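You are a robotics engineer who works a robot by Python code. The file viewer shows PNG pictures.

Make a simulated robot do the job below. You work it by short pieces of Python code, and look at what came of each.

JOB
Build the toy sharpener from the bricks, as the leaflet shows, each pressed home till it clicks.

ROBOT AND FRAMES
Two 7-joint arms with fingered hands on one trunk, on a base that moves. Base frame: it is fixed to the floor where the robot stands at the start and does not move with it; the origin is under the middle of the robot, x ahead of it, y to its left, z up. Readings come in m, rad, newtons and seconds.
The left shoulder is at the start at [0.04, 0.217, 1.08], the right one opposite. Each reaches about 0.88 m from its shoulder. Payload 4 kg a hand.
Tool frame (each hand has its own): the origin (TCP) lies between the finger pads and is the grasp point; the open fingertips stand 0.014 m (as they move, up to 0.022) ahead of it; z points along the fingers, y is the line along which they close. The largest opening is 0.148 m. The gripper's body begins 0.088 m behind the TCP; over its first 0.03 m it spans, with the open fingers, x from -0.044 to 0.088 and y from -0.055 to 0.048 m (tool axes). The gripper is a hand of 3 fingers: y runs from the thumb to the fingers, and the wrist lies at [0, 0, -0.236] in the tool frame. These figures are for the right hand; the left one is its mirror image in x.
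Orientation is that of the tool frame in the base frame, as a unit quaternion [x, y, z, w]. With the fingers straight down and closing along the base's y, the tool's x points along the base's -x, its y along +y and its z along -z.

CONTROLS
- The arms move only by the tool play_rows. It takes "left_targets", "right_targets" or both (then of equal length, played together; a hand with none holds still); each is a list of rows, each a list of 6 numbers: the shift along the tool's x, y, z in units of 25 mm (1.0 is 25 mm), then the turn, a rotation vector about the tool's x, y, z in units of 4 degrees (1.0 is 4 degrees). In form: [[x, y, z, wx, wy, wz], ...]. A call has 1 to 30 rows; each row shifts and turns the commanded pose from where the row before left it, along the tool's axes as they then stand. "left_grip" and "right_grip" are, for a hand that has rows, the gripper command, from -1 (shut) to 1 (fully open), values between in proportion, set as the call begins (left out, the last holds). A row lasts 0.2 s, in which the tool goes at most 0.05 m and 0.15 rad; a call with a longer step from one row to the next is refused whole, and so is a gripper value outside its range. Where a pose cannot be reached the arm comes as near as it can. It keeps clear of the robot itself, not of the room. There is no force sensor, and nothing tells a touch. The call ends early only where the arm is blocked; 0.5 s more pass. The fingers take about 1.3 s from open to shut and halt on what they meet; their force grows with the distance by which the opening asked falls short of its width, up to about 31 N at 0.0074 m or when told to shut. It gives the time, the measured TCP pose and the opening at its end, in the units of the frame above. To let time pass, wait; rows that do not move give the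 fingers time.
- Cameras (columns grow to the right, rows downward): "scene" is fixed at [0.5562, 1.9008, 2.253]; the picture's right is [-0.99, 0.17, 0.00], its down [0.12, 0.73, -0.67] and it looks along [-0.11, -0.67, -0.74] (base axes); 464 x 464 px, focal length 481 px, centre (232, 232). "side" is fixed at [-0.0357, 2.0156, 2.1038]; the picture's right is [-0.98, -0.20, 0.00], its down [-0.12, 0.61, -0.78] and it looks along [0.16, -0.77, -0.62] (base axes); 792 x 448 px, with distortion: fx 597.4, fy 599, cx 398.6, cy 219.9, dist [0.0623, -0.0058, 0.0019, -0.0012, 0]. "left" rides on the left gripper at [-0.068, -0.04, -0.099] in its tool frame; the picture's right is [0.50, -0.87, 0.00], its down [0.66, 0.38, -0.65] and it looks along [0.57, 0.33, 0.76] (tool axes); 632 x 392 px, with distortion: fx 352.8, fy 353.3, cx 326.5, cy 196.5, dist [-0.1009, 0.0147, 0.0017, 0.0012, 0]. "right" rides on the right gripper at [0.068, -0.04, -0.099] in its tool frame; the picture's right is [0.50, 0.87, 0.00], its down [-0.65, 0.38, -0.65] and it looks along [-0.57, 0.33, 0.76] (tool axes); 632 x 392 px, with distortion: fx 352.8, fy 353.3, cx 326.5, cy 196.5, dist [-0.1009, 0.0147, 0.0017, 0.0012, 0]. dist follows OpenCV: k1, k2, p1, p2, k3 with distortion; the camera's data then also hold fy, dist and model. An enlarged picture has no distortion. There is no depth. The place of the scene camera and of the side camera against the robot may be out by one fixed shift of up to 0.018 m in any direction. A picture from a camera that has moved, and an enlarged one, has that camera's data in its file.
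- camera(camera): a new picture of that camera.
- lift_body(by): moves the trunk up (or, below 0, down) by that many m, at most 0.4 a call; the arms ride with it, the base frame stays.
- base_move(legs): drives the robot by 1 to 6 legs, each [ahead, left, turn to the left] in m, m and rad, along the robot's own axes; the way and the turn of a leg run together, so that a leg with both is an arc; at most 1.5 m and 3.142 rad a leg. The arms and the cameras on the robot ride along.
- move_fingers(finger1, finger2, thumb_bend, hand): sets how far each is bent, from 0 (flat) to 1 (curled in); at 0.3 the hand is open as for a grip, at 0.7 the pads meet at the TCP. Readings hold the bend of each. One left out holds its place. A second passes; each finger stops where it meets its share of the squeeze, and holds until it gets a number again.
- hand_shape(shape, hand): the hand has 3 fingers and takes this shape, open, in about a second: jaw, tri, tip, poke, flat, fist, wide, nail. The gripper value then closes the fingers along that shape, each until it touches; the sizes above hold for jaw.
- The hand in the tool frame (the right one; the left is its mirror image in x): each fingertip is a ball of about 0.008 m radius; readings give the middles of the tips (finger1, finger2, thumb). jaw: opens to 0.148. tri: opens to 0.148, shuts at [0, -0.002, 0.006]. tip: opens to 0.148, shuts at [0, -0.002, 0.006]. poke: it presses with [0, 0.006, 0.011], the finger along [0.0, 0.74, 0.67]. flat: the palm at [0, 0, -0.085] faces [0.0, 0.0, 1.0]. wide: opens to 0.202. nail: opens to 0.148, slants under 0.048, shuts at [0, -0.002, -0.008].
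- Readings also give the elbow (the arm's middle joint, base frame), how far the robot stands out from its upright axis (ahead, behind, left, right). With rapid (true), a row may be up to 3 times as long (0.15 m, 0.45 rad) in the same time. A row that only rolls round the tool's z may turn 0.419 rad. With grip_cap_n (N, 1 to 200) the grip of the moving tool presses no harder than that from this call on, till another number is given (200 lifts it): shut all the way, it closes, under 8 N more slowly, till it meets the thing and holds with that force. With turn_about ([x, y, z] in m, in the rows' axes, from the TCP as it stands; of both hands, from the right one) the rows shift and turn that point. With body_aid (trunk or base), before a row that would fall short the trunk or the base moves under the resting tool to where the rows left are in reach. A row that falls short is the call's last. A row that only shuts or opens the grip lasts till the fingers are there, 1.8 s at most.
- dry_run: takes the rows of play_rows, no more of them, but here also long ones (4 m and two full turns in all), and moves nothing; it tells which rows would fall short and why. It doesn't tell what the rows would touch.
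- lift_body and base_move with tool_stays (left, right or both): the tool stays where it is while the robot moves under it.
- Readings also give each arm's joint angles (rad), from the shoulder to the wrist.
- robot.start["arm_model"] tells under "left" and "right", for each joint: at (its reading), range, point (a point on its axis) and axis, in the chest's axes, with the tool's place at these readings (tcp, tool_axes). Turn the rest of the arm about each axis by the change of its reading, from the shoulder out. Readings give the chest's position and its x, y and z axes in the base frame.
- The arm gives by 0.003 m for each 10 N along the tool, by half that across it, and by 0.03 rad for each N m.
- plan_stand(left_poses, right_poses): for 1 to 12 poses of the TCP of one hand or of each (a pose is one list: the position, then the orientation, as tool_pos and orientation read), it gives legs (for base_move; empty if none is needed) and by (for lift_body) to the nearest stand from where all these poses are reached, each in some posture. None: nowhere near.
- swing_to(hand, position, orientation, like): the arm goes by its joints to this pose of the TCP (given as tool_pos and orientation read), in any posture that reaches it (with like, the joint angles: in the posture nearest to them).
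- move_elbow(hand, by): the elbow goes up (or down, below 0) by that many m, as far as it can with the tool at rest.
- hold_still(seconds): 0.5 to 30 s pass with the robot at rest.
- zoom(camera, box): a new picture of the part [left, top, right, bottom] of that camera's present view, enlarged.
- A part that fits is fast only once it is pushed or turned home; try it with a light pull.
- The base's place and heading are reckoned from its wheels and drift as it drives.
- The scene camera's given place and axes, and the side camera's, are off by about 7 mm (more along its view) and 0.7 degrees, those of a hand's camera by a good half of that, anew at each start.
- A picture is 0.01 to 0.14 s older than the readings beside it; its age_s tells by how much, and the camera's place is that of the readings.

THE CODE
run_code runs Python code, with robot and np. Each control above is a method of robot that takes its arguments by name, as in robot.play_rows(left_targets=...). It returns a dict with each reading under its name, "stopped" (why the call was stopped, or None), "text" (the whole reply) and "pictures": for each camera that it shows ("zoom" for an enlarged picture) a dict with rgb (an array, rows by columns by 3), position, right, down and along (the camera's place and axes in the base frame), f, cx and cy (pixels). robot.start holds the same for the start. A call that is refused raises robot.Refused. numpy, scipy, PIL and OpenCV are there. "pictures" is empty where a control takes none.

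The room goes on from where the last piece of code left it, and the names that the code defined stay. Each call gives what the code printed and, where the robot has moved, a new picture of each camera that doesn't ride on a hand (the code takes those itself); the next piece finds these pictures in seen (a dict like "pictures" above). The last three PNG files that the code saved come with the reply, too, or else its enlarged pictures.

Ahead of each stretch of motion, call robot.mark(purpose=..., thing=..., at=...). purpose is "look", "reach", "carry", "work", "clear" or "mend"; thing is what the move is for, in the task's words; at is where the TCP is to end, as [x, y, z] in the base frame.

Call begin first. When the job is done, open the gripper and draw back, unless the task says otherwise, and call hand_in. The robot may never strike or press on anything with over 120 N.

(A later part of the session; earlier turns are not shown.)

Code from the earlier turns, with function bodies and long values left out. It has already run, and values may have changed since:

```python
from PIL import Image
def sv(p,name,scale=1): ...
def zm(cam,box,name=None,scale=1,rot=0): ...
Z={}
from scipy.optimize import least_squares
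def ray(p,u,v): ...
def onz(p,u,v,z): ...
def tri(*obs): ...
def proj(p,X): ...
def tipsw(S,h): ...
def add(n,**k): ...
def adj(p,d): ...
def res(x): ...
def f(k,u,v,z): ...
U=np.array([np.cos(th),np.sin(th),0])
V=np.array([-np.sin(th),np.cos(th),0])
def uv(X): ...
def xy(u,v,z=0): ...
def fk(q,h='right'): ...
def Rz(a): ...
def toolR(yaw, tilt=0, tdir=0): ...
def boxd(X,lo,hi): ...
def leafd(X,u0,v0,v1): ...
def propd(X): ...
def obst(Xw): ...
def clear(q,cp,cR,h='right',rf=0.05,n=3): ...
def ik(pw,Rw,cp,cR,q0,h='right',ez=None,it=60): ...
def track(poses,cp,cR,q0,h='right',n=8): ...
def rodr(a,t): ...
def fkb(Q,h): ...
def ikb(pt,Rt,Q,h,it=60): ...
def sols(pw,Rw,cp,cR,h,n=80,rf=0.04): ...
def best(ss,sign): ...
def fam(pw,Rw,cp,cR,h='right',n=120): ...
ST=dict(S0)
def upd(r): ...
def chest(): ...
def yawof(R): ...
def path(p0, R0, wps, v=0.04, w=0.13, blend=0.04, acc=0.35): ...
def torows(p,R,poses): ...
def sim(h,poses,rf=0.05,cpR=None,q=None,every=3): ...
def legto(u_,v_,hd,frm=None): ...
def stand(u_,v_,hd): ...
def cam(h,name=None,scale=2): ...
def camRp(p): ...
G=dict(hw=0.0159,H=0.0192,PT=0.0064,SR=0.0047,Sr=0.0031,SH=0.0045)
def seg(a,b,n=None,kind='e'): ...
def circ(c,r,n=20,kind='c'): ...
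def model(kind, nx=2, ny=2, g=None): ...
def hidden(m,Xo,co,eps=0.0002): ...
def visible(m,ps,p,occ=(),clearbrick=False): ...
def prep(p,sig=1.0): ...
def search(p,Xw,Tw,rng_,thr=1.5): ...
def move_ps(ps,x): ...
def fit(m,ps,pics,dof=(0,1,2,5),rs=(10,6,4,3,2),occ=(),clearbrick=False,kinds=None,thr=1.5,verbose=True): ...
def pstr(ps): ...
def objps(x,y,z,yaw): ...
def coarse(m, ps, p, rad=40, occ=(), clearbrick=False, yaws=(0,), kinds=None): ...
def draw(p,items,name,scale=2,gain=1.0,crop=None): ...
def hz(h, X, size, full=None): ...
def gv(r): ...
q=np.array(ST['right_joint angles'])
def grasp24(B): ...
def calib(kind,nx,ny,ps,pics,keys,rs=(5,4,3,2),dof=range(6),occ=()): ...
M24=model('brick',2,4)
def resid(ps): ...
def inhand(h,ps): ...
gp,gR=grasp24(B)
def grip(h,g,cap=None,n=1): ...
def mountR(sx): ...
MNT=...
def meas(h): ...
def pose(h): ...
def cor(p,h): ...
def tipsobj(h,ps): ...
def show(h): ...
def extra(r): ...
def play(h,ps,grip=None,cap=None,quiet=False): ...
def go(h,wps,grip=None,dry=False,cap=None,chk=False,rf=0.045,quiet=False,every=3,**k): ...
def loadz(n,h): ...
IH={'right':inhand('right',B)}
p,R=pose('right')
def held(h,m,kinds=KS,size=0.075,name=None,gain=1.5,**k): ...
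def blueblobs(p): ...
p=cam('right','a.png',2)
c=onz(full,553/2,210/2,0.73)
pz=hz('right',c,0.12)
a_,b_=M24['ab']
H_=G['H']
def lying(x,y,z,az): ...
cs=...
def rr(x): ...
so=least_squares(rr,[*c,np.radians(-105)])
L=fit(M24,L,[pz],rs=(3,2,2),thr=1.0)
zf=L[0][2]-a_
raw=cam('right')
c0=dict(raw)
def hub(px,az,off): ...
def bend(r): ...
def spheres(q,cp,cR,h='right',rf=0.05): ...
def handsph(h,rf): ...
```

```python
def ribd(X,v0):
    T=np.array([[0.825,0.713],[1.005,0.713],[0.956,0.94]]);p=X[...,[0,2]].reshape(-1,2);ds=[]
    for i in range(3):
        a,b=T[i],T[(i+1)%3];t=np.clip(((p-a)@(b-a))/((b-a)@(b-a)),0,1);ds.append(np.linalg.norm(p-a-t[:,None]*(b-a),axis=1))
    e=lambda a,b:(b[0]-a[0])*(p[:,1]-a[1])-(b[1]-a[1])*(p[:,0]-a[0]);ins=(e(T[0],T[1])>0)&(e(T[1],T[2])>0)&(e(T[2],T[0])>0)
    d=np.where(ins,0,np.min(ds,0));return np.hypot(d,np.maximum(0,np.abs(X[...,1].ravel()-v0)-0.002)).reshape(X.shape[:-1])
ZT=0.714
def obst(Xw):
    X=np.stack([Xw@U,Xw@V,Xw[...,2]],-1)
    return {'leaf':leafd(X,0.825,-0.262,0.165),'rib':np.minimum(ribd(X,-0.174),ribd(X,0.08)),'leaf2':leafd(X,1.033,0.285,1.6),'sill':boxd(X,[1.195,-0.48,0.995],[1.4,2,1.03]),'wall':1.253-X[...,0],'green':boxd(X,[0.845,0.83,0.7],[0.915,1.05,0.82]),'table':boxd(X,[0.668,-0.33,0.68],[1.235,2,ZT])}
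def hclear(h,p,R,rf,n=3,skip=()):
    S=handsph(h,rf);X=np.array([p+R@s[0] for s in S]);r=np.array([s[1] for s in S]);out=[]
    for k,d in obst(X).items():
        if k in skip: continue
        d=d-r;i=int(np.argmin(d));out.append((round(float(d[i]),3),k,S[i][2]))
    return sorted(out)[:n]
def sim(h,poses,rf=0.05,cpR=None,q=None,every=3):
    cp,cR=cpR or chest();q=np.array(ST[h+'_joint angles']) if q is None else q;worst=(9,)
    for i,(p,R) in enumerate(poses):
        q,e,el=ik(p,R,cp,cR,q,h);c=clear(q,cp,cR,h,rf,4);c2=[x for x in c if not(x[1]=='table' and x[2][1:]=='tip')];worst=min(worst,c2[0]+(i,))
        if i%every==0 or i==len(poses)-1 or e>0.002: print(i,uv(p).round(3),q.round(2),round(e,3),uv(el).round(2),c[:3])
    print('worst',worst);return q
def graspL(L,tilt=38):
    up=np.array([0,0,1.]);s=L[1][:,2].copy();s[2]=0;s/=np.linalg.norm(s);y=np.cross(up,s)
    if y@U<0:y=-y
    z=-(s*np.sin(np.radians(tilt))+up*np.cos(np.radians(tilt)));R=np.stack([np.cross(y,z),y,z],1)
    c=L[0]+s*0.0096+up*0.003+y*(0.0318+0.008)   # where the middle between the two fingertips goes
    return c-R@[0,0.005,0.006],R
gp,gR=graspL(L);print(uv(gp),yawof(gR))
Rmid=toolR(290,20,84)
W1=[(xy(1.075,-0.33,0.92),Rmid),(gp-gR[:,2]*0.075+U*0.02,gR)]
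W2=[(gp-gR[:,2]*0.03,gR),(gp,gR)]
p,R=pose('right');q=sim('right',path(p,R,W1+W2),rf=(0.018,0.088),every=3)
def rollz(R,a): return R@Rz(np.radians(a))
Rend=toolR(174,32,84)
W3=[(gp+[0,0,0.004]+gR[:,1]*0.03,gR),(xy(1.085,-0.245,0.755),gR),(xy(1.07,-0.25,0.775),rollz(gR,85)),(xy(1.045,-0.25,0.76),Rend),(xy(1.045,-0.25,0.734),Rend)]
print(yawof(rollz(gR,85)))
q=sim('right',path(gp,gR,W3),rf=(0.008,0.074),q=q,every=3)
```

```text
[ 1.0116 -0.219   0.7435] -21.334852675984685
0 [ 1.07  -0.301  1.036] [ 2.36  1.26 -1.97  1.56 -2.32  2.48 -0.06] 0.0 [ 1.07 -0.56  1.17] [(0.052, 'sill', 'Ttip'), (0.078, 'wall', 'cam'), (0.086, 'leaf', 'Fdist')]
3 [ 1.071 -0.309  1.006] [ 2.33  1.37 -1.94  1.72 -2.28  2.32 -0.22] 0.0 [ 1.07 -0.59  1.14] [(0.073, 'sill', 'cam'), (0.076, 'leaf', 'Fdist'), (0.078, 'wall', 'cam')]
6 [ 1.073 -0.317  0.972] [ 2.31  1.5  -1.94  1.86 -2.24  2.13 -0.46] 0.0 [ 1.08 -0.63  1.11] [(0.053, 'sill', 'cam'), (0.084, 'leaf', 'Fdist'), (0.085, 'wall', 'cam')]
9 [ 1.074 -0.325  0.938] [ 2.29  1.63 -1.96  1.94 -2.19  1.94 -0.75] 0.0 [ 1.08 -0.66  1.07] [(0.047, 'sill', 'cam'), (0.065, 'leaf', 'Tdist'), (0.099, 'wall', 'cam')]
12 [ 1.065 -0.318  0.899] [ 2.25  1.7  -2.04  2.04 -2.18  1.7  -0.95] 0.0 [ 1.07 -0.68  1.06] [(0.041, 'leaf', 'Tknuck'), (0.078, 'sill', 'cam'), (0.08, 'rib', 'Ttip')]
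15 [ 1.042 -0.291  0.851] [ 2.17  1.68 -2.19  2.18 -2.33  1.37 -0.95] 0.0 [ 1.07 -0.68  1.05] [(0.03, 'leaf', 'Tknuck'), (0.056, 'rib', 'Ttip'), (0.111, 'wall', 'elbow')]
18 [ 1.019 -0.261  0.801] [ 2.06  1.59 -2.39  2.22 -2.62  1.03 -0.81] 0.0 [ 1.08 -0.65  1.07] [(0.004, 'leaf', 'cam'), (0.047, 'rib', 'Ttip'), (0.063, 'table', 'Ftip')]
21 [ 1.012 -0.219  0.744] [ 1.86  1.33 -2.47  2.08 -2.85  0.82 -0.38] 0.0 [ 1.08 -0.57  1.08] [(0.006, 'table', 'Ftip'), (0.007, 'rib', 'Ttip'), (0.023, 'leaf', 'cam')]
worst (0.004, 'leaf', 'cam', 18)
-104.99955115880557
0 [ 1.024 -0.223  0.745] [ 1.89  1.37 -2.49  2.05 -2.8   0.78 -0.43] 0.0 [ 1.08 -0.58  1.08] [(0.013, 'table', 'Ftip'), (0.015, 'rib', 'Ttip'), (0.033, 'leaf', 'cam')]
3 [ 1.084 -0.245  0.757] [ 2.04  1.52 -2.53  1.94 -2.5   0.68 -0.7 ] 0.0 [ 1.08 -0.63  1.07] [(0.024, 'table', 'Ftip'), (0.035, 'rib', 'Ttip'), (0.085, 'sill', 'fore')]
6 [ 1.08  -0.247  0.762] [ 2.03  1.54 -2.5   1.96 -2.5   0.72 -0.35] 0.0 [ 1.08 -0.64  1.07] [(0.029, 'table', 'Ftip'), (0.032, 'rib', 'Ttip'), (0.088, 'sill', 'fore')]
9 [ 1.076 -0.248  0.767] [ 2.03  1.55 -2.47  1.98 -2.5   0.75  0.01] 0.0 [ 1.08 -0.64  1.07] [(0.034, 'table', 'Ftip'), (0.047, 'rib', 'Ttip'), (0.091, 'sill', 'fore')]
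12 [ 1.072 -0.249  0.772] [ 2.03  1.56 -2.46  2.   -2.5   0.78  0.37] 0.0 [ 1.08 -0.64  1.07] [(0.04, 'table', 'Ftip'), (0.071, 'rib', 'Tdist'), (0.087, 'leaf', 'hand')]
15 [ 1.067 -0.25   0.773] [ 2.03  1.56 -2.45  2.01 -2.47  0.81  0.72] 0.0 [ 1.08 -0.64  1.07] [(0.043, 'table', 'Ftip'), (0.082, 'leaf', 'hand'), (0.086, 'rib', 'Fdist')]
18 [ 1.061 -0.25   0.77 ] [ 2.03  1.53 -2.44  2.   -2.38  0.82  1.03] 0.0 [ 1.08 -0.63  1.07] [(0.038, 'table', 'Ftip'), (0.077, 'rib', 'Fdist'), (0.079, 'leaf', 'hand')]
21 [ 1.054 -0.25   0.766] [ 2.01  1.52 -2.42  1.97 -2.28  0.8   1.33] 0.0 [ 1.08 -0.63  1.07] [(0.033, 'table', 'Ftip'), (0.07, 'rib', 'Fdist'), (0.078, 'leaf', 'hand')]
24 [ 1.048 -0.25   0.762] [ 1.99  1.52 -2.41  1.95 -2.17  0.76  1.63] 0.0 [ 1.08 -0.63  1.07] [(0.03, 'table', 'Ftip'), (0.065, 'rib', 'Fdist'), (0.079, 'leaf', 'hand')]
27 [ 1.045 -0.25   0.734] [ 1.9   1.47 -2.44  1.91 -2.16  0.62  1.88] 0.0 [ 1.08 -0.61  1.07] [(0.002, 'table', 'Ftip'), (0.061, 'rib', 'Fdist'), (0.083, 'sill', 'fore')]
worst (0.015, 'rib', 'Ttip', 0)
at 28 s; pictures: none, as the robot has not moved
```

```python
cp,cR=chest();qc=np.array(ST['right_joint angles'])
for tilt in(30,34,38,43):
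    gp,gR=graspL(L,tilt);q,_,_=ik(gp,gR,cp,cR,[1.86,1.33,-2.47,2.08,-2.85,0.82,-0.38])
    print(tilt,hclear('right',gp,gR,(0.018,0.085),4))
    for ez in(1.10,1.07,1.03,0.99,0.95):
        q2,e,el=ik(gp,gR,cp,cR,q,ez=ez,it=200);print('   ',ez,q2.round(2),round(e,4),uv(el).round(3),[c for c in clear(q2,cp,cR,'right',(0.018,0.085),7) if c[2] in('cap','fore','elbow')][:2])
```

```text
30 [(-0.003, 'rib', 'cam'), (0.008, 'table', 'Ftip'), (0.025, 'leaf', 'hand'), (0.185, 'sill', 'hand')]
    1.1 [ 1.93  1.28 -2.49  2.01 -2.53  0.84 -0.6 ] 0.0 [ 1.075 -0.547  1.099] [(0.017, 'leaf', 'cap'), (0.083, 'sill', 'elbow')]
    1.07 [ 1.63  1.35 -2.1   2.01 -2.53  0.95 -0.76] 0.0 [ 1.078 -0.564  1.069] [(0.019, 'leaf', 'cap'), (0.079, 'sill', 'elbow')]
    1.03 [ 1.02  1.37 -1.38  2.01 -2.55  1.11 -0.94] 0.0 [ 1.076 -0.582  1.029] [(0.022, 'leaf', 'cap'), (0.086, 'sill', 'elbow')]
    0.99 [ 0.53  1.31 -0.79  2.01 -2.6   1.26 -1.11] 0.0 [ 1.069 -0.594  0.989] [(0.023, 'leaf', 'fore'), (0.1, 'sill', 'elbow')]
    0.95 [ 0.3   1.21 -0.45  2.01 -2.67  1.41 -1.28] 0.0 [ 1.057 -0.601  0.949] [(0.023, 'leaf', 'fore'), (0.119, 'sill', 'elbow')]
34 [(0.006, 'rib', 'cam'), (0.007, 'table', 'Ftip'), (0.025, 'leaf', 'cam'), (0.191, 'sill', 'hand')]
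    1.1 [ 1.96  1.29 -2.56  2.05 -2.7   0.8  -0.44] 0.0 [ 1.076 -0.552  1.099] [(0.085, 'sill', 'elbow'), (0.107, 'wall', 'elbow')]
    1.07 [ 1.65  1.36 -2.16  2.05 -2.66  0.9  -0.63] 0.0 [ 1.079 -0.571  1.069] [(0.083, 'sill', 'elbow'), (0.104, 'wall', 'elbow')]
    1.03 [ 0.97  1.39 -1.37  2.05 -2.65  1.04 -0.84] 0.0 [ 1.077 -0.591  1.029] [(0.092, 'sill', 'elbow'), (0.106, 'wall', 'elbow')]
    0.99 [ 0.44  1.33 -0.74  2.05 -2.67  1.17 -1.02] 0.0 [ 1.069 -0.605  0.989] [(0.107, 'sill', 'elbow'), (0.114, 'wall', 'elbow')]
    0.95 [ 0.21  1.22 -0.4   2.05 -2.72  1.31 -1.2 ] 0.0 [ 1.057 -0.613  0.949] [(0.126, 'wall', 'elbow'), (0.128, 'sill', 'elbow')]
38 [(0.006, 'table', 'Ftip'), (0.008, 'rib', 'Ttip'), (0.023, 'leaf', 'cam'), (0.197, 'sill', 'hand')]
    1.1 [ 1.96  1.3  -2.57  2.08 -2.86  0.79 -0.29] 0.03 [ 1.077 -0.557  1.098] [(0.086, 'sill', 'elbow'), (0.106, 'wall', 'elbow')]
    1.07 [ 1.67  1.37 -2.24  2.08 -2.82  0.86 -0.48] 0.0 [ 1.079 -0.577  1.069] [(0.086, 'sill', 'elbow'), (0.104, 'wall', 'elbow')]
    1.03 [ 0.92  1.41 -1.37  2.08 -2.77  0.97 -0.72] 0.0 [ 1.077 -0.599  1.029] [(0.097, 'sill', 'elbow'), (0.106, 'wall', 'elbow')]
    0.99 [ 0.35  1.34 -0.69  2.08 -2.76  1.09 -0.92] 0.0 [ 1.069 -0.615  0.989] [(0.114, 'sill', 'elbow'), (0.114, 'wall', 'elbow')]
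    0.95 [ 0.12  1.23 -0.36  2.08 -2.77  1.22 -1.11] 0.0 [ 1.056 -0.625  0.949] [(0.127, 'wall', 'elbow'), (0.134, 'sill', 'fore')]
43 [(0.005, 'table', 'Ftip'), (0.008, 'rib', 'Ttip'), (0.021, 'leaf', 'cam'), (0.205, 'sill', 'hand')]
    1.1 [ 1.95  1.31 -2.57  2.11 -2.86  0.8  -0.12] 0.0844 [ 1.078 -0.561  1.095] [(0.087, 'sill', 'elbow'), (0.105, 'wall', 'elbow')]
    1.07 [ 1.68  1.39 -2.3   2.11 -2.86  0.85 -0.3 ] 0.0814 [ 1.08  -0.582  1.067] [(0.088, 'sill', 'elbow'), (0.103, 'wall', 'elbow')]
    1.03 [ 0.86  1.43 -1.38  2.1  -2.86  0.92 -0.55] 0.0398 [ 1.077 -0.606  1.029] [(0.103, 'sill', 'elbow'), (0.106, 'wall', 'elbow')]
    0.99 [ 0.24  1.35 -0.65  2.1  -2.86  1.   -0.78] 0.014 [ 1.069 -0.625  0.989] [(0.114, 'wall', 'elbow'), (0.122, 'sill', 'elbow')]
    0.95 [ 0.02  1.24 -0.32  2.1  -2.86  1.11 -0.99] 0.0019 [ 1.055 -0.638  0.949] [(0.128, 'wall', 'elbow'), (0.141, 'sill', 'fore')]
at 28 s; pictures: none, as the robot has not moved
```

```python
def fingers(h,rf=None,rt=None,rf2=None):
    a={'hand':h}
    if rf is not None:a['finger1']=bend(rf);a['finger2']=bend(rf if rf2 is None else rf2)
    if rt is not None:a['thumb_bend']=bend(rt)
    r=upd(robot.move_fingers(**a));print('t',ST['clock'],'w',ST[h+'_width'],ST[h+'_bend'],(np.array(ST[h+'_fingertips'])*1000).round(1).tolist(),extra(r));return r
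gp,gR=graspL(L,36)
W1=[(xy(1.085,-0.33,0.90),toolR(305,24,84)),(gp-gR[:,2]*0.055+U*0.045,gR),(gp-gR[:,2]*0.042+U*0.008,gR)]
go('right',W1+[(gp-gR[:,2]*0.025,gR),(gp,gR)],dry=True,chk=True,rf=(0.02,0.085),every=2)
```

```text
0 [ 1.07  -0.301  1.036] [ 2.36  1.25 -1.97  1.56 -2.32  2.48 -0.06] 0.0 [ 1.07 -0.56  1.17] [(0.054, 'sill', 'Ttip'), (0.078, 'wall', 'cam'), (0.085, 'leaf', 'Fdist')]
2 [ 1.072 -0.305  1.017] [ 2.34  1.32 -1.96  1.66 -2.3   2.38 -0.16] 0.0 [ 1.07 -0.58  1.15] [(0.065, 'sill', 'Ttip'), (0.077, 'leaf', 'Fdist'), (0.077, 'wall', 'cam')]
4 [ 1.075 -0.31   0.995] [ 2.33  1.4  -1.95  1.77 -2.29  2.26 -0.3 ] 0.0 [ 1.08 -0.6   1.13] [(0.067, 'sill', 'cam'), (0.076, 'leaf', 'Fdist'), (0.079, 'wall', 'cam')]
6 [ 1.077 -0.314  0.973] [ 2.32  1.49 -1.95  1.86 -2.27  2.13 -0.46] 0.0 [ 1.08 -0.62  1.11] [(0.055, 'sill', 'cam'), (0.084, 'wall', 'cam'), (0.085, 'leaf', 'Fdist')]
8 [ 1.079 -0.319  0.952] [ 2.3   1.57 -1.96  1.92 -2.24  2.01 -0.64] 0.0 [ 1.08 -0.65  1.09] [(0.049, 'sill', 'cam'), (0.079, 'leaf', 'Tdist'), (0.092, 'wall', 'cam')]
10 [ 1.082 -0.324  0.93 ] [ 2.29  1.66 -1.98  1.96 -2.2   1.88 -0.86] 0.0 [ 1.07 -0.67  1.07] [(0.049, 'sill', 'cam'), (0.064, 'leaf', 'Tdist'), (0.103, 'wall', 'cam')]
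12 [ 1.084 -0.328  0.907] [ 2.27  1.73 -2.    1.97 -2.15  1.75 -1.1 ] 0.0 [ 1.07 -0.69  1.05] [(0.057, 'sill', 'cam'), (0.059, 'leaf', 'Tdist'), (0.104, 'rib', 'Ttip')]
14 [ 1.076 -0.31   0.872] [ 2.24  1.74 -2.12  2.03 -2.16  1.51 -1.17] 0.0 [ 1.07 -0.69  1.04] [(0.057, 'leaf', 'Tknuck'), (0.076, 'sill', 'hand'), (0.083, 'rib', 'Ttip')]
16 [ 1.062 -0.28   0.83 ] [ 2.18  1.67 -2.29  2.08 -2.28  1.21 -1.1 ] 0.0 [ 1.07 -0.67  1.05] [(0.047, 'leaf', 'cam'), (0.056, 'rib', 'Ttip'), (0.092, 'sill', 'cap')]
18 [ 1.04  -0.251  0.79 ] [ 2.1   1.55 -2.45  2.11 -2.51  0.95 -0.87] 0.0 [ 1.08 -0.64  1.07] [(0.027, 'leaf', 'cam'), (0.039, 'rib', 'Ttip'), (0.052, 'table', 'Ftip')]
20 [ 1.012 -0.226  0.754] [ 1.94  1.36 -2.5   2.09 -2.74  0.85 -0.49] 0.0 [ 1.08 -0.58  1.09] [(0.015, 'rib', 'Ttip'), (0.016, 'table', 'Ftip'), (0.019, 'leaf', 'cam')]
21 [ 1.012 -0.219  0.744] [ 1.89  1.32 -2.49  2.06 -2.77  0.82 -0.43] 0.0 [ 1.08 -0.56  1.09] [(0.006, 'table', 'Ftip'), (0.008, 'rib', 'Ttip'), (0.024, 'leaf', 'cam')]
worst (0.008, 'rib', 'Ttip', 21)
22 rows; every row is in reach
at 28 s; pictures: scene, side
```

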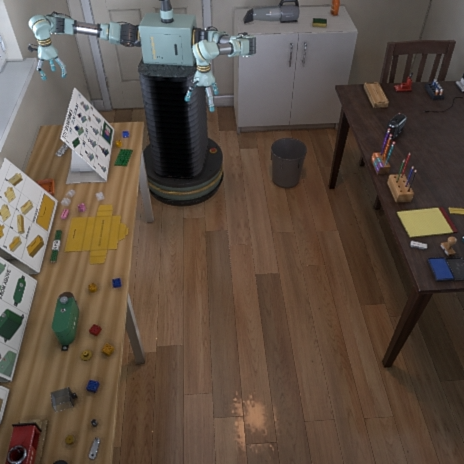

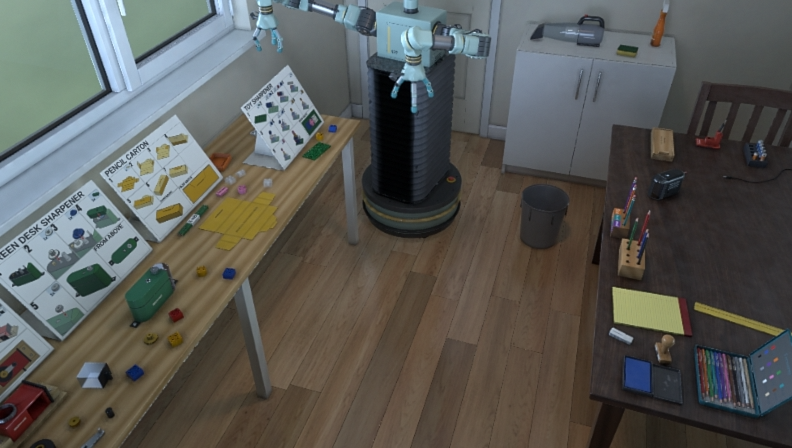

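```python
robot.mark(purpose='mend',thing='blue 2x4 brick',at=list(map(float,gp)))
fingers('right',0.02,0.085)
r=go('right',W1,v=0.03,blend=0.03)
print(clear(np.array(ST['right_joint angles']),*chest(),'right',(0.02,0.085),4))
p=cam('right','a.png',2)
pz=hz('right',L[0]+L[1][:,2]*0.01,0.08)
L2=coarse(M24,L,pz,50);L2=fit(M24,L2,[pz],dof=range(6),rs=(10,8,6,4,3,2),thr=1.0);print(uv(L2[0]),uv(L2[1][:,2]),uv(L2[1][:,0]))
draw(pz,[(M24,L2)],'b.png',gain=1.6)
```

```text
t 29.1 w 0.0686 [0.62, 0.62, 0.46] [[20.2, 11.4, 6.1], [-19.6, 10.5, 6.4], [-0.2, -69.3, 7.5]] []
right p [ 0.9814 -0.3511  0.7764] uv [ 1.014 -0.243  0.776] yaw -21.2 meas-cmd [ 0.3 -0.4 -1.2] [ 0.07 -0.25  0.18] w 0.0874 q [ 1.7   1.5  -2.12  2.17 -2.68  0.98 -0.72] elb [ 1.08 -0.62  1.07] t 34.0
[(0.007, 'leaf', 'cam'), (0.037, 'rib', 'Ttip'), (0.042, 'table', 'Ftip'), (0.102, 'wall', 'elbow')]
fit n=463 med=0.55 in=0.76 p=[ 955.8  -301.67  735.04] yaw=158.46 tilt=(-21.03,-53.28)
[ 0.9828 -0.1967  0.735 ] [-0.2644 -0.9641 -0.0234] [-0.011  -0.0212  0.9997]
at 34 s; pictures: scene, side, a.png, b.png
```

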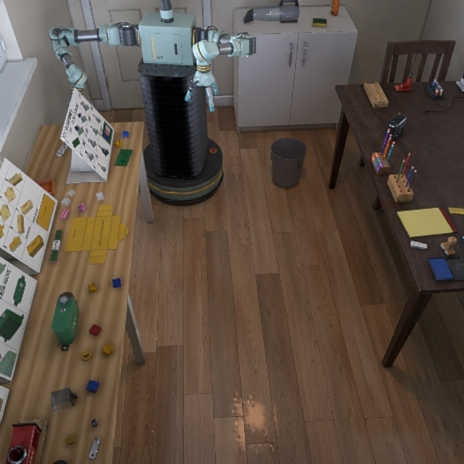

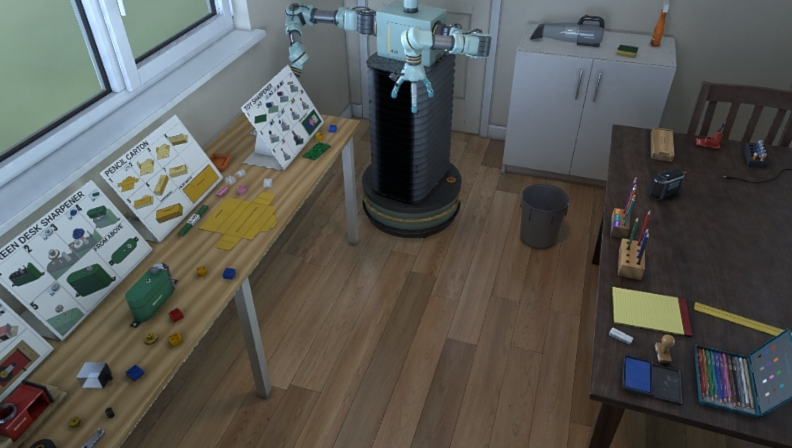

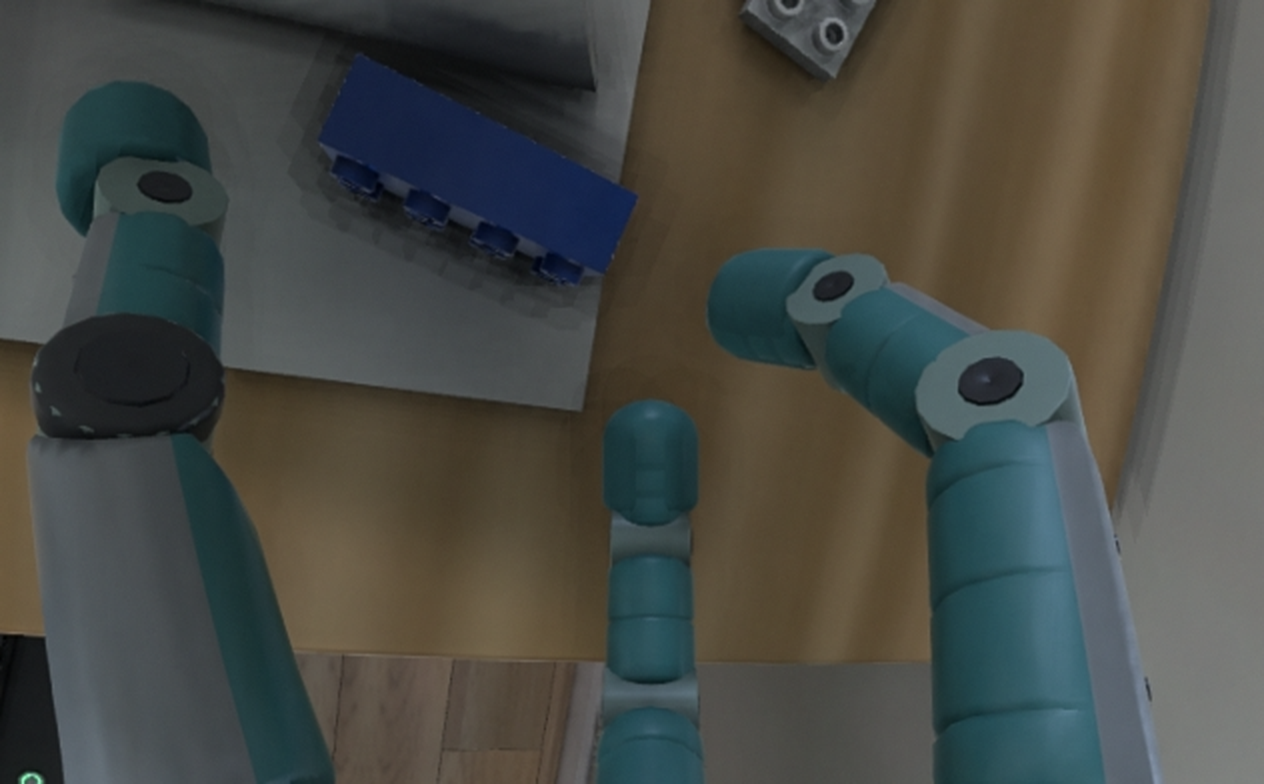

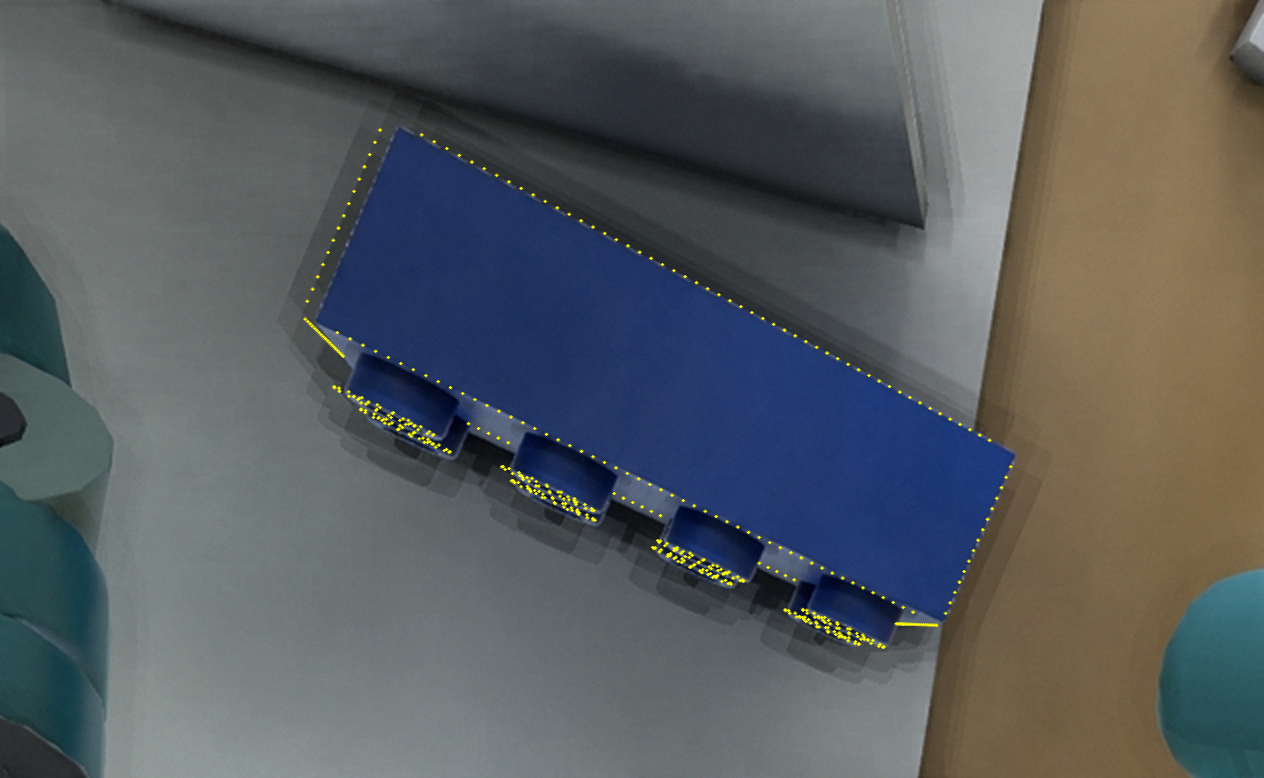

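```python
cs=[((a_,b_,0),(399,128)),((a_,b_,H_),(316,320)),((a_,-b_,0),(1015,456)),((a_,-b_,H_),(943,622))]
def rr(x):
    t,R=lying(*x);return np.concatenate([proj(pz,t+R@np.array(c))[0]*2-u for c,u in cs])
so=least_squares(rr,[*L[0],np.radians(-111)]);print(so.x,so.fun.round(1));L=lying(*so.x);print(uv(L[0]))
zf=L[0][2]-a_;print('rib',uv(onz(pz,922/2,228/2,zf)),uv(onz(pz,110/2,10/2,zf)),'foot z',zf)
print(ST['right_fingertips'])
gp,gR=graspL(L,36);print(hclear('right',gp,gR,(0.02,0.085),4))
r=go('right',[(gp-gR[:,2]*0.02+U*0.002,gR),(gp,gR)],v=0.015,blend=0.01)
pz=hz('right',L[0]+L[1][:,2]*0.01,0.10)
L2=coarse(M24,L,pz,30,kinds=['top','bot','vert']);L2=fit(M24,L2,[pz],rs=(12,10,8,6,4,3,2),thr=2.5,kinds=['top','bot','vert']);print(uv(L2[0]),tipsobj('right',L2))
draw(pz,[(M24,L2)],'b.png',gain=1.6)
```

```text
[ 0.9564 -0.3017  0.7318 -1.9425] [ 0.1 -1.1  0.4  1.1  0.  -0.6 -0.6  0.6]
[ 0.9834 -0.1967  0.7318]
rib [ 1.0064 -0.1755  0.7161] [ 0.9203 -0.1754  0.7161] foot z 0.7160643494844996
[[0.018, 0.0115, 0.0061], [-0.0181, 0.0113, 0.0056], [-0.0001, -0.09, 0.0026]]
[(0.002, 'table', 'Ftip'), (0.008, 'rib', 'Ttip'), (0.027, 'leaf', 'cam'), (0.194, 'sill', 'hand')]
right p [ 0.9846 -0.3271  0.7394] uv [ 1.014 -0.219  0.739] yaw -21.2 meas-cmd [ 0.6 -0.5 -0.3] [ 0.07 -0.25  0.15] w 0.0874 q [ 1.59  1.39 -2.13  2.06 -2.76  0.88 -0.56] elb [ 1.08 -0.58  1.06] t 35.4
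fit n=121 med=0.19 in=0.96 p=[ 956.71 -301.65  733.58] yaw=158.82 tilt=(-20.70,-53.43)
[ 0.9837 -0.1966  0.7336] [[ 11.8 -46.   -4.7]
 [ -9.1 -45.7  24.8]
 [  3.9  55.5  11.7]]
at 35 s; pictures: scene, side, b.png
```

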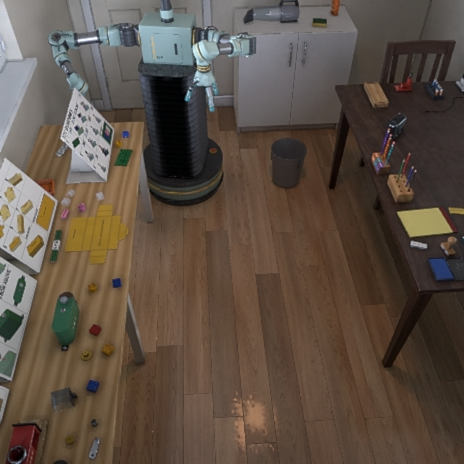

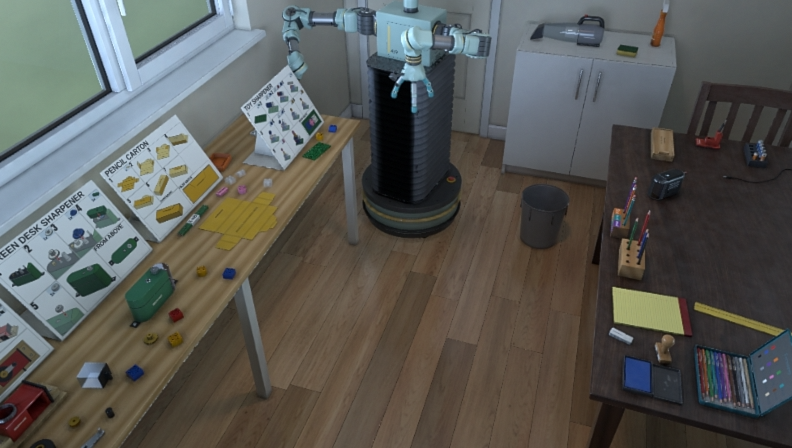

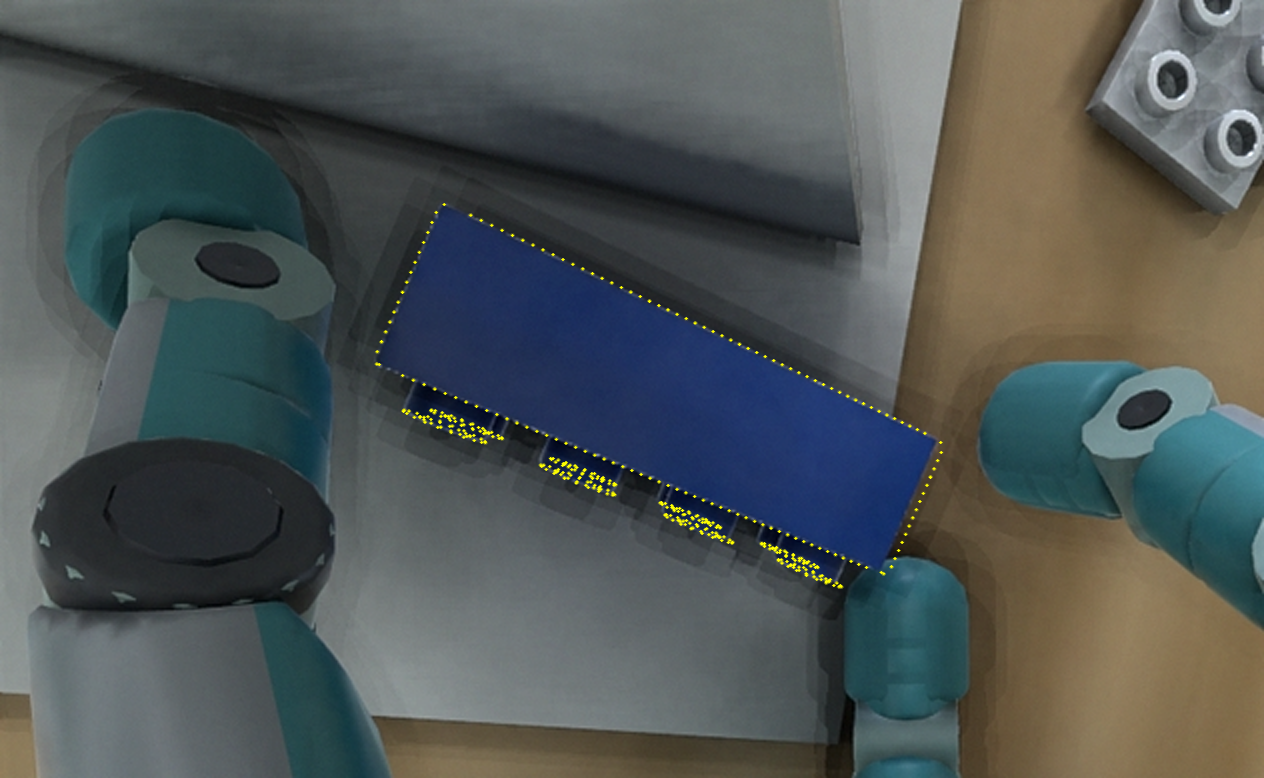

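```python
fingers('right',0.008,0.069)
def lyfit(L,pz,name=None):
    L2=fit(M24,L,[pz],dof=range(6),rs=(8,6,4,3,2),thr=2.5,kinds=['top','bot','vert']);print(uv(L2[0]),tipsobj('right',L2).tolist())
    if name:draw(pz,[(M24,L2)],name,gain=1.6)
    return L2
pz=hz('right',L[0]+L[1][:,2]*0.01,0.10);L2=lyfit(L,pz,'a.png')
```

```text
t 37.7 w 0.0642 [0.69, 0.69, 0.39] [[8.8, 6.0, 6.8], [-6.4, 5.6, 5.6], [-0.3, -73.3, 4.6]] []
fit n=156 med=0.19 in=0.94 p=[ 952.97 -297.23  741.18] yaw=160.99 tilt=(-17.77,-52.44)
[ 0.9795 -0.1926  0.7412] [[-0.9, -45.3, 7.2], [-5.2, -44.2, 21.8], [-1.4, 34.3, 13.1]]
at 38 s; pictures: scene, side, a.png
```

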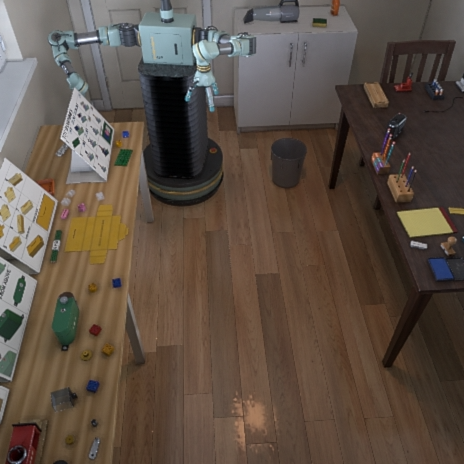

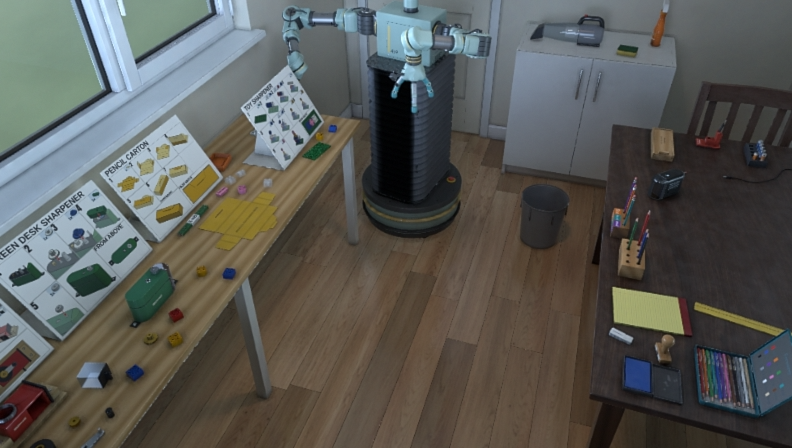

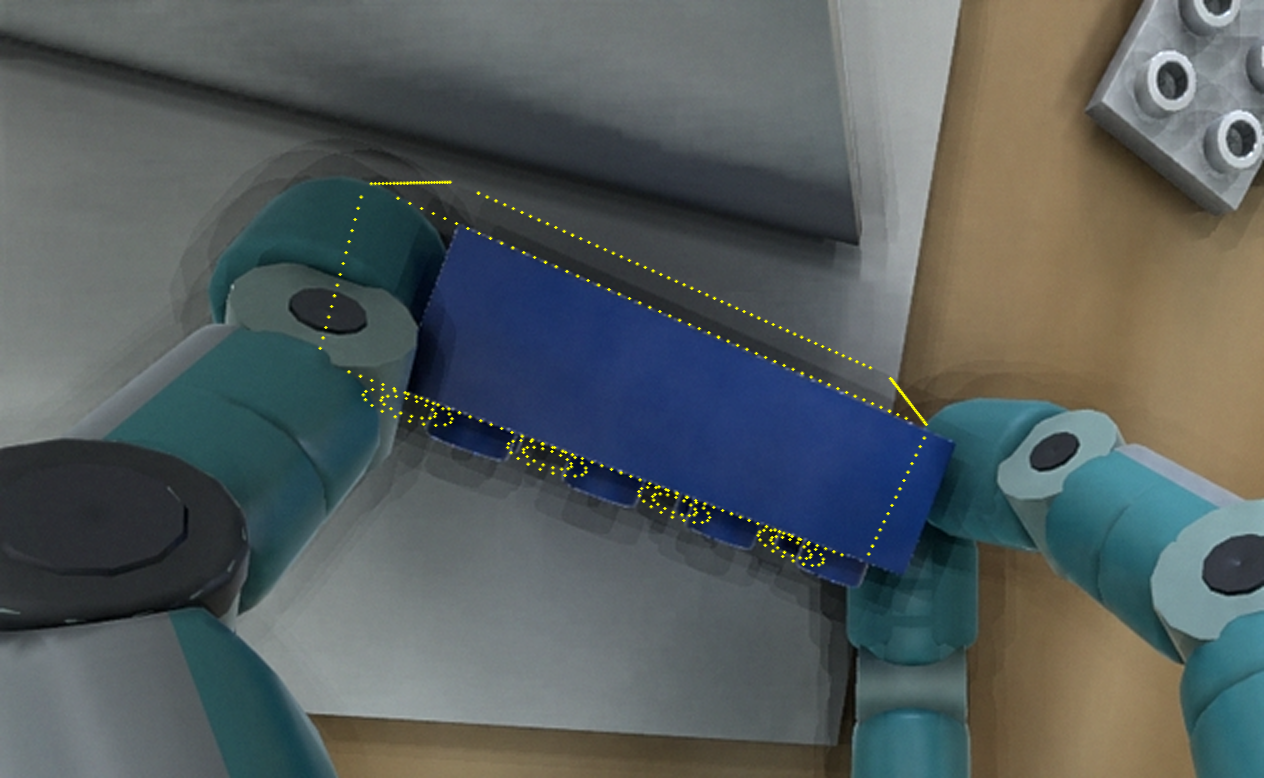

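```python
box=[30,20,430,268]
ref=zm('right',box)
p,R=pose('right');y=R[:,1]
r=go('right',[(p+[0,0,0.004]+y*0.015,R),(p+[0,0,0.005]+y*0.075,R)],v=0.015,blend=0.008)
print(ST['right_fingertips'],ST['right_bend'])
now=zm('right',box)
Image.fromarray(np.vstack([ref['rgb'],now['rgb']]).astype(np.uint8)).resize((948,1176),Image.LANCZOS).save('a.png')
```

```text
right p [ 1.0535 -0.351   0.744 ] uv [ 1.085 -0.235  0.744] yaw -21.2 meas-cmd [-0.4  2.8 -0.7] [ 0.07 -0.25  0.15] w 0.0642 q [ 1.61  1.49 -2.11  1.89 -2.47  0.69 -0.86] elb [ 1.08 -0.62  1.07] t 39.6
[[0.0072, 0.0042, 0.0058], [-0.0079, 0.0036, 0.006], [0.0006, -0.0756, 0.005]] [0.7, 0.69, 0.38]
at 40 s; pictures: scene, side, a.png
```

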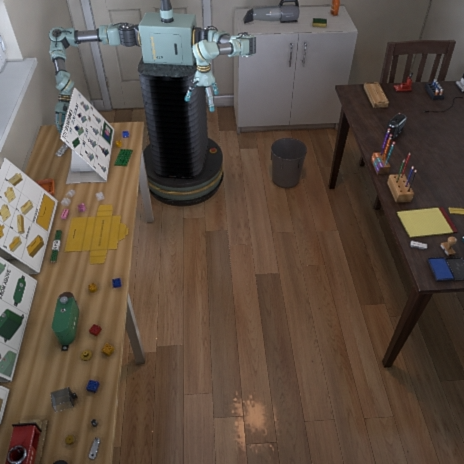

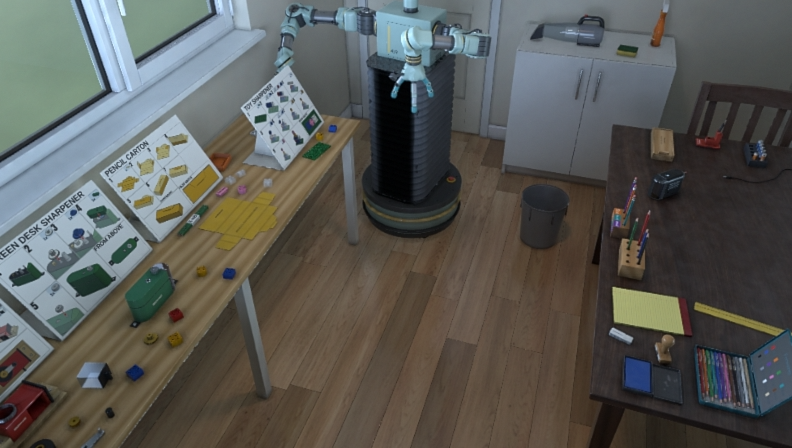

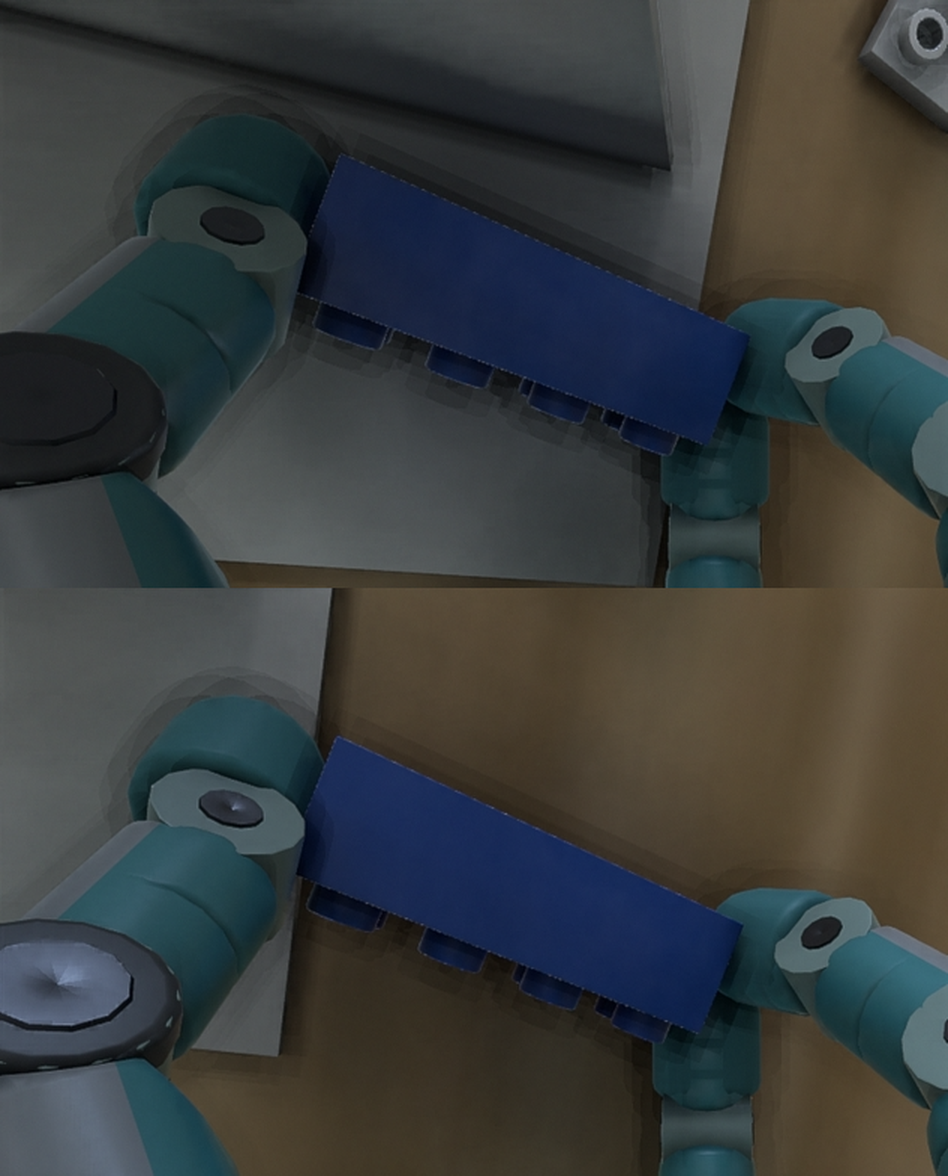

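```python
pz=cor(now,'right');tp,tR=pose('right')
cs=[((a_,b_,0),(337,148)),((a_,b_,H_),(298,288)),((a_,-b_,0),(742,338)),((a_,-b_,H_),(698,446))]
L0=(L[0]+tp-gp,L[1])
def rr(x):
    t,R=move_ps(L0,x);return np.concatenate([proj(pz,t+R@np.array(c))[0]*1.5-u for c,u in cs]+[x[3:]*20])
so=least_squares(rr,np.zeros(6));print(so.x,so.fun.round(1));L2=move_ps(L0,so.x)
L2=fit(M24,L2,[pz],dof=range(6),rs=(3,2,2),thr=2.0);print(tipsobj('right',L2).tolist(),uv(L2[1][:,2]));draw(pz,[(M24,L2)],'a.png',gain=1.6)
IH['right']=inhand('right',L2)
def lowest(h,p,R,m):
    a,b=m['ab'];c=np.array([[x,y,z] for x in(-a,a) for y in(-b,b) for z in(0,m['H']+0.004)]);t,Ro=IH[h];X=p+(t+c@Ro.T)@R.T;return X[:,2].min(),X
gR=tR;Rend=toolR(174,36,84)
W3=[(xy(1.085,-0.24,0.762),rollz(gR,25)),(xy(1.07,-0.245,0.765),rollz(gR,90)),(xy(1.05,-0.245,0.755),rollz(Rend,-20)),(xy(1.04,-0.245,0.742),Rend)]
ps=path(tp,tR,W3,w=0.2);print([round(lowest('right',p,R,M24)[0]-ZT,3) for p,R in ps]);print(np.array([uv(x) for x in lowest('right',*ps[-1],M24)[1]]).round(3),uv(Rend@IH['right'][1][:,2]))
ps=path(tp,tR,W3,w=0.14);q=sim('right',ps,rf=(0.008,0.075),every=4)
```

```text
[ 0.0024  0.0003 -0.001   0.1102 -0.0314  0.0191] [ 3.7  5.8 -5.9 -3.8  3.3  0.5 -0.8 -3.1  2.2 -0.6  0.4]
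fit n=315 med=0.48 in=0.73 p=[1028.55 -328.33  737.33] yaw=159.80 tilt=(-19.93,-53.25)
[[9.2, -36.6, 4.9], [1.7, -36.2, 18.0], [3.0, 43.1, 10.0]] [-0.2454 -0.9615 -0.124 ]
[np.float64(0.006), np.float64(0.012), np.float64(0.019), np.float64(0.024), np.float64(0.025), np.float64(0.026), np.float64(0.027), np.float64(0.027), np.float64(0.027), np.float64(0.026), np.float64(0.024), np.float64(0.022), np.float64(0.02), np.float64(0.017), np.float64(0.012), np.float64(0.007), np.float64(0.004)]
[[ 1.042 -0.227  0.718]
 [ 1.041 -0.217  0.739]
 [ 1.105 -0.229  0.72 ]
 [ 1.105 -0.219  0.741]
 [ 1.04  -0.256  0.732]
 [ 1.04  -0.246  0.752]
 [ 1.104 -0.258  0.734]
 [ 1.104 -0.248  0.754]] [-0.0149  0.4244  0.9053]
0 [ 1.086 -0.238  0.747] [ 1.61  1.49 -2.11  1.89 -2.45  0.7  -0.83] 0.0 [ 1.08 -0.62  1.07] [(0.015, 'table', 'Ftip'), (0.031, 'rib', 'Ttip'), (0.08, 'sill', 'fore')]
4 [ 1.083 -0.241  0.762] [ 1.62  1.51 -2.06  1.92 -2.42  0.76 -0.38] 0.0 [ 1.08 -0.63  1.07] [(0.03, 'table', 'Ftip'), (0.033, 'rib', 'Ttip'), (0.083, 'sill', 'fore')]
8 [ 1.076 -0.243  0.764] [ 1.59  1.52 -2.03  1.95 -2.45  0.78  0.2 ] 0.0 [ 1.08 -0.63  1.07] [(0.032, 'table', 'Ftip'), (0.062, 'rib', 'Tdist'), (0.084, 'leaf', 'fore')]
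12 [ 1.068 -0.245  0.764] [ 1.57  1.52 -2.    1.97 -2.44  0.79  0.75] 0.0 [ 1.08 -0.63  1.07] [(0.033, 'table', 'Ftip'), (0.08, 'rib', 'Fdist'), (0.082, 'leaf', 'fore')]
16 [ 1.057 -0.245  0.758] [ 1.55  1.53 -1.99  1.94 -2.26  0.71  1.18] 0.0 [ 1.08 -0.63  1.07] [(0.026, 'table', 'Ftip'), (0.068, 'rib', 'Fdist'), (0.085, 'sill', 'fore')]
20 [ 1.044 -0.245  0.747] [ 1.5   1.52 -1.99  1.93 -2.22  0.61  1.75] 0.0 [ 1.08 -0.63  1.06] [(0.015, 'table', 'Ftip'), (0.059, 'rib', 'Fdist'), (0.085, 'sill', 'fore')]
22 [ 1.04  -0.245  0.742] [ 1.48  1.51 -1.99  1.94 -2.26  0.6   1.94] 0.0 [ 1.08 -0.63  1.06] [(0.01, 'table', 'Ftip'), (0.057, 'rib', 'Fdist'), (0.087, 'leaf', 'hand')]
worst (0.027, 'rib', 'Ttip', 2)
at 40 s; pictures: a.png
```

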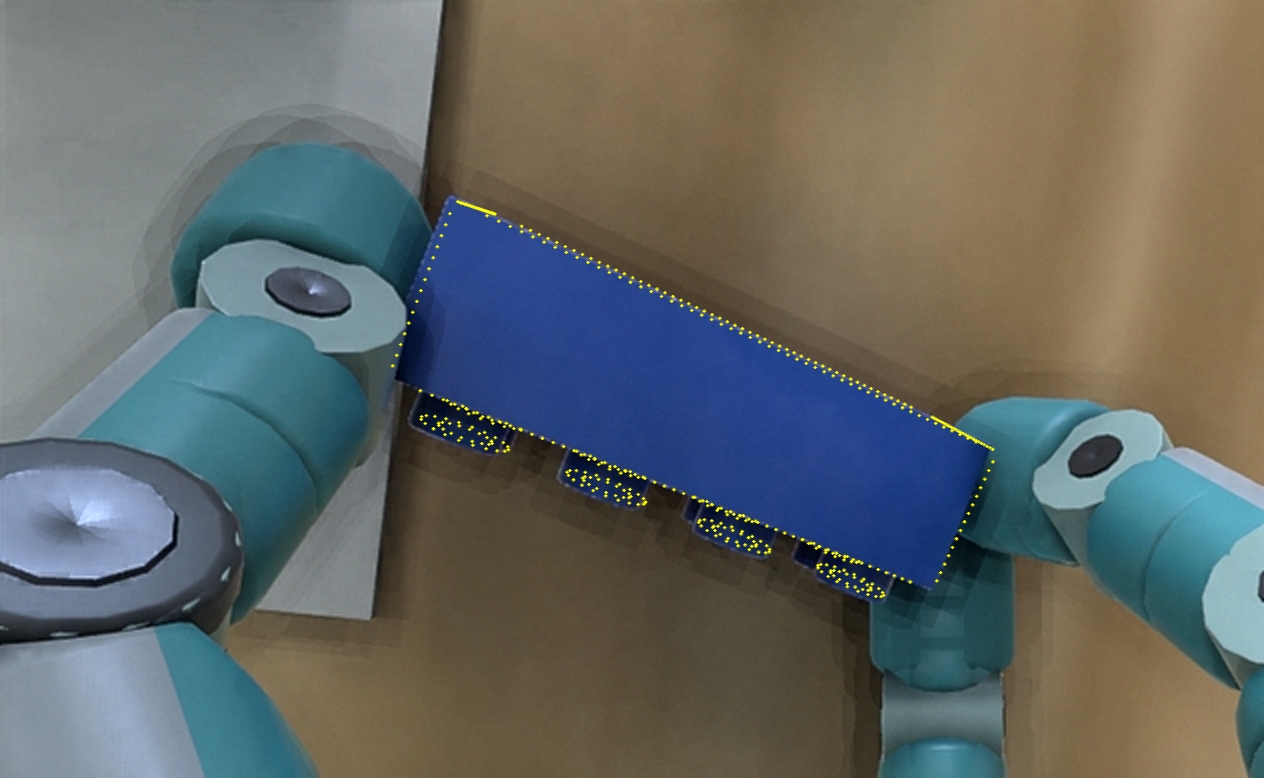

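```python
Rend=toolR(174,40,84)
W3=[(xy(1.085,-0.24,0.762),rollz(gR,25)),(xy(1.07,-0.245,0.765),rollz(gR,90)),(xy(1.05,-0.245,0.755),rollz(Rend,-20)),(xy(1.04,-0.245,0.739),Rend)]
print(lowest('right',*W3[-1],M24)[0]-ZT,hclear('right',*W3[-1],(0.008,0.075)))
robot.mark(purpose='mend',thing='blue 2x4 brick',at=list(map(float,W3[-1][0])))
r=go('right',W3,w=0.14)
print(ST['right_fingertips'],ST['right_bend'])
p=zm('right',[0,0,480,298],'a.png',2)
Z['x']=zm('scene',[15,85,93,163],'b.png',2)
```

```text
0.0025187957924813764 [(0.007, 'table', 'Ftip'), (0.058, 'rib', 'Fdist'), (0.093, 'leaf', 'hand')]
right p [ 1.0111 -0.3562  0.7378] uv [ 1.044 -0.245  0.738] yaw 174.1 meas-cmd [ 3.6 -0.3 -1.2] [ 0.3  -0.55  0.11] w 0.0641 q [ 1.34  1.54 -1.9   1.95 -2.39  0.47  2.08] elb [ 1.08 -0.64  1.06] t 44.8
[[0.0072, 0.0042, 0.0058], [-0.0079, 0.0036, 0.006], [0.0006, -0.0756, 0.005]] [0.7, 0.69, 0.38]
at 45 s; pictures: scene, side, a.png, b.png
```

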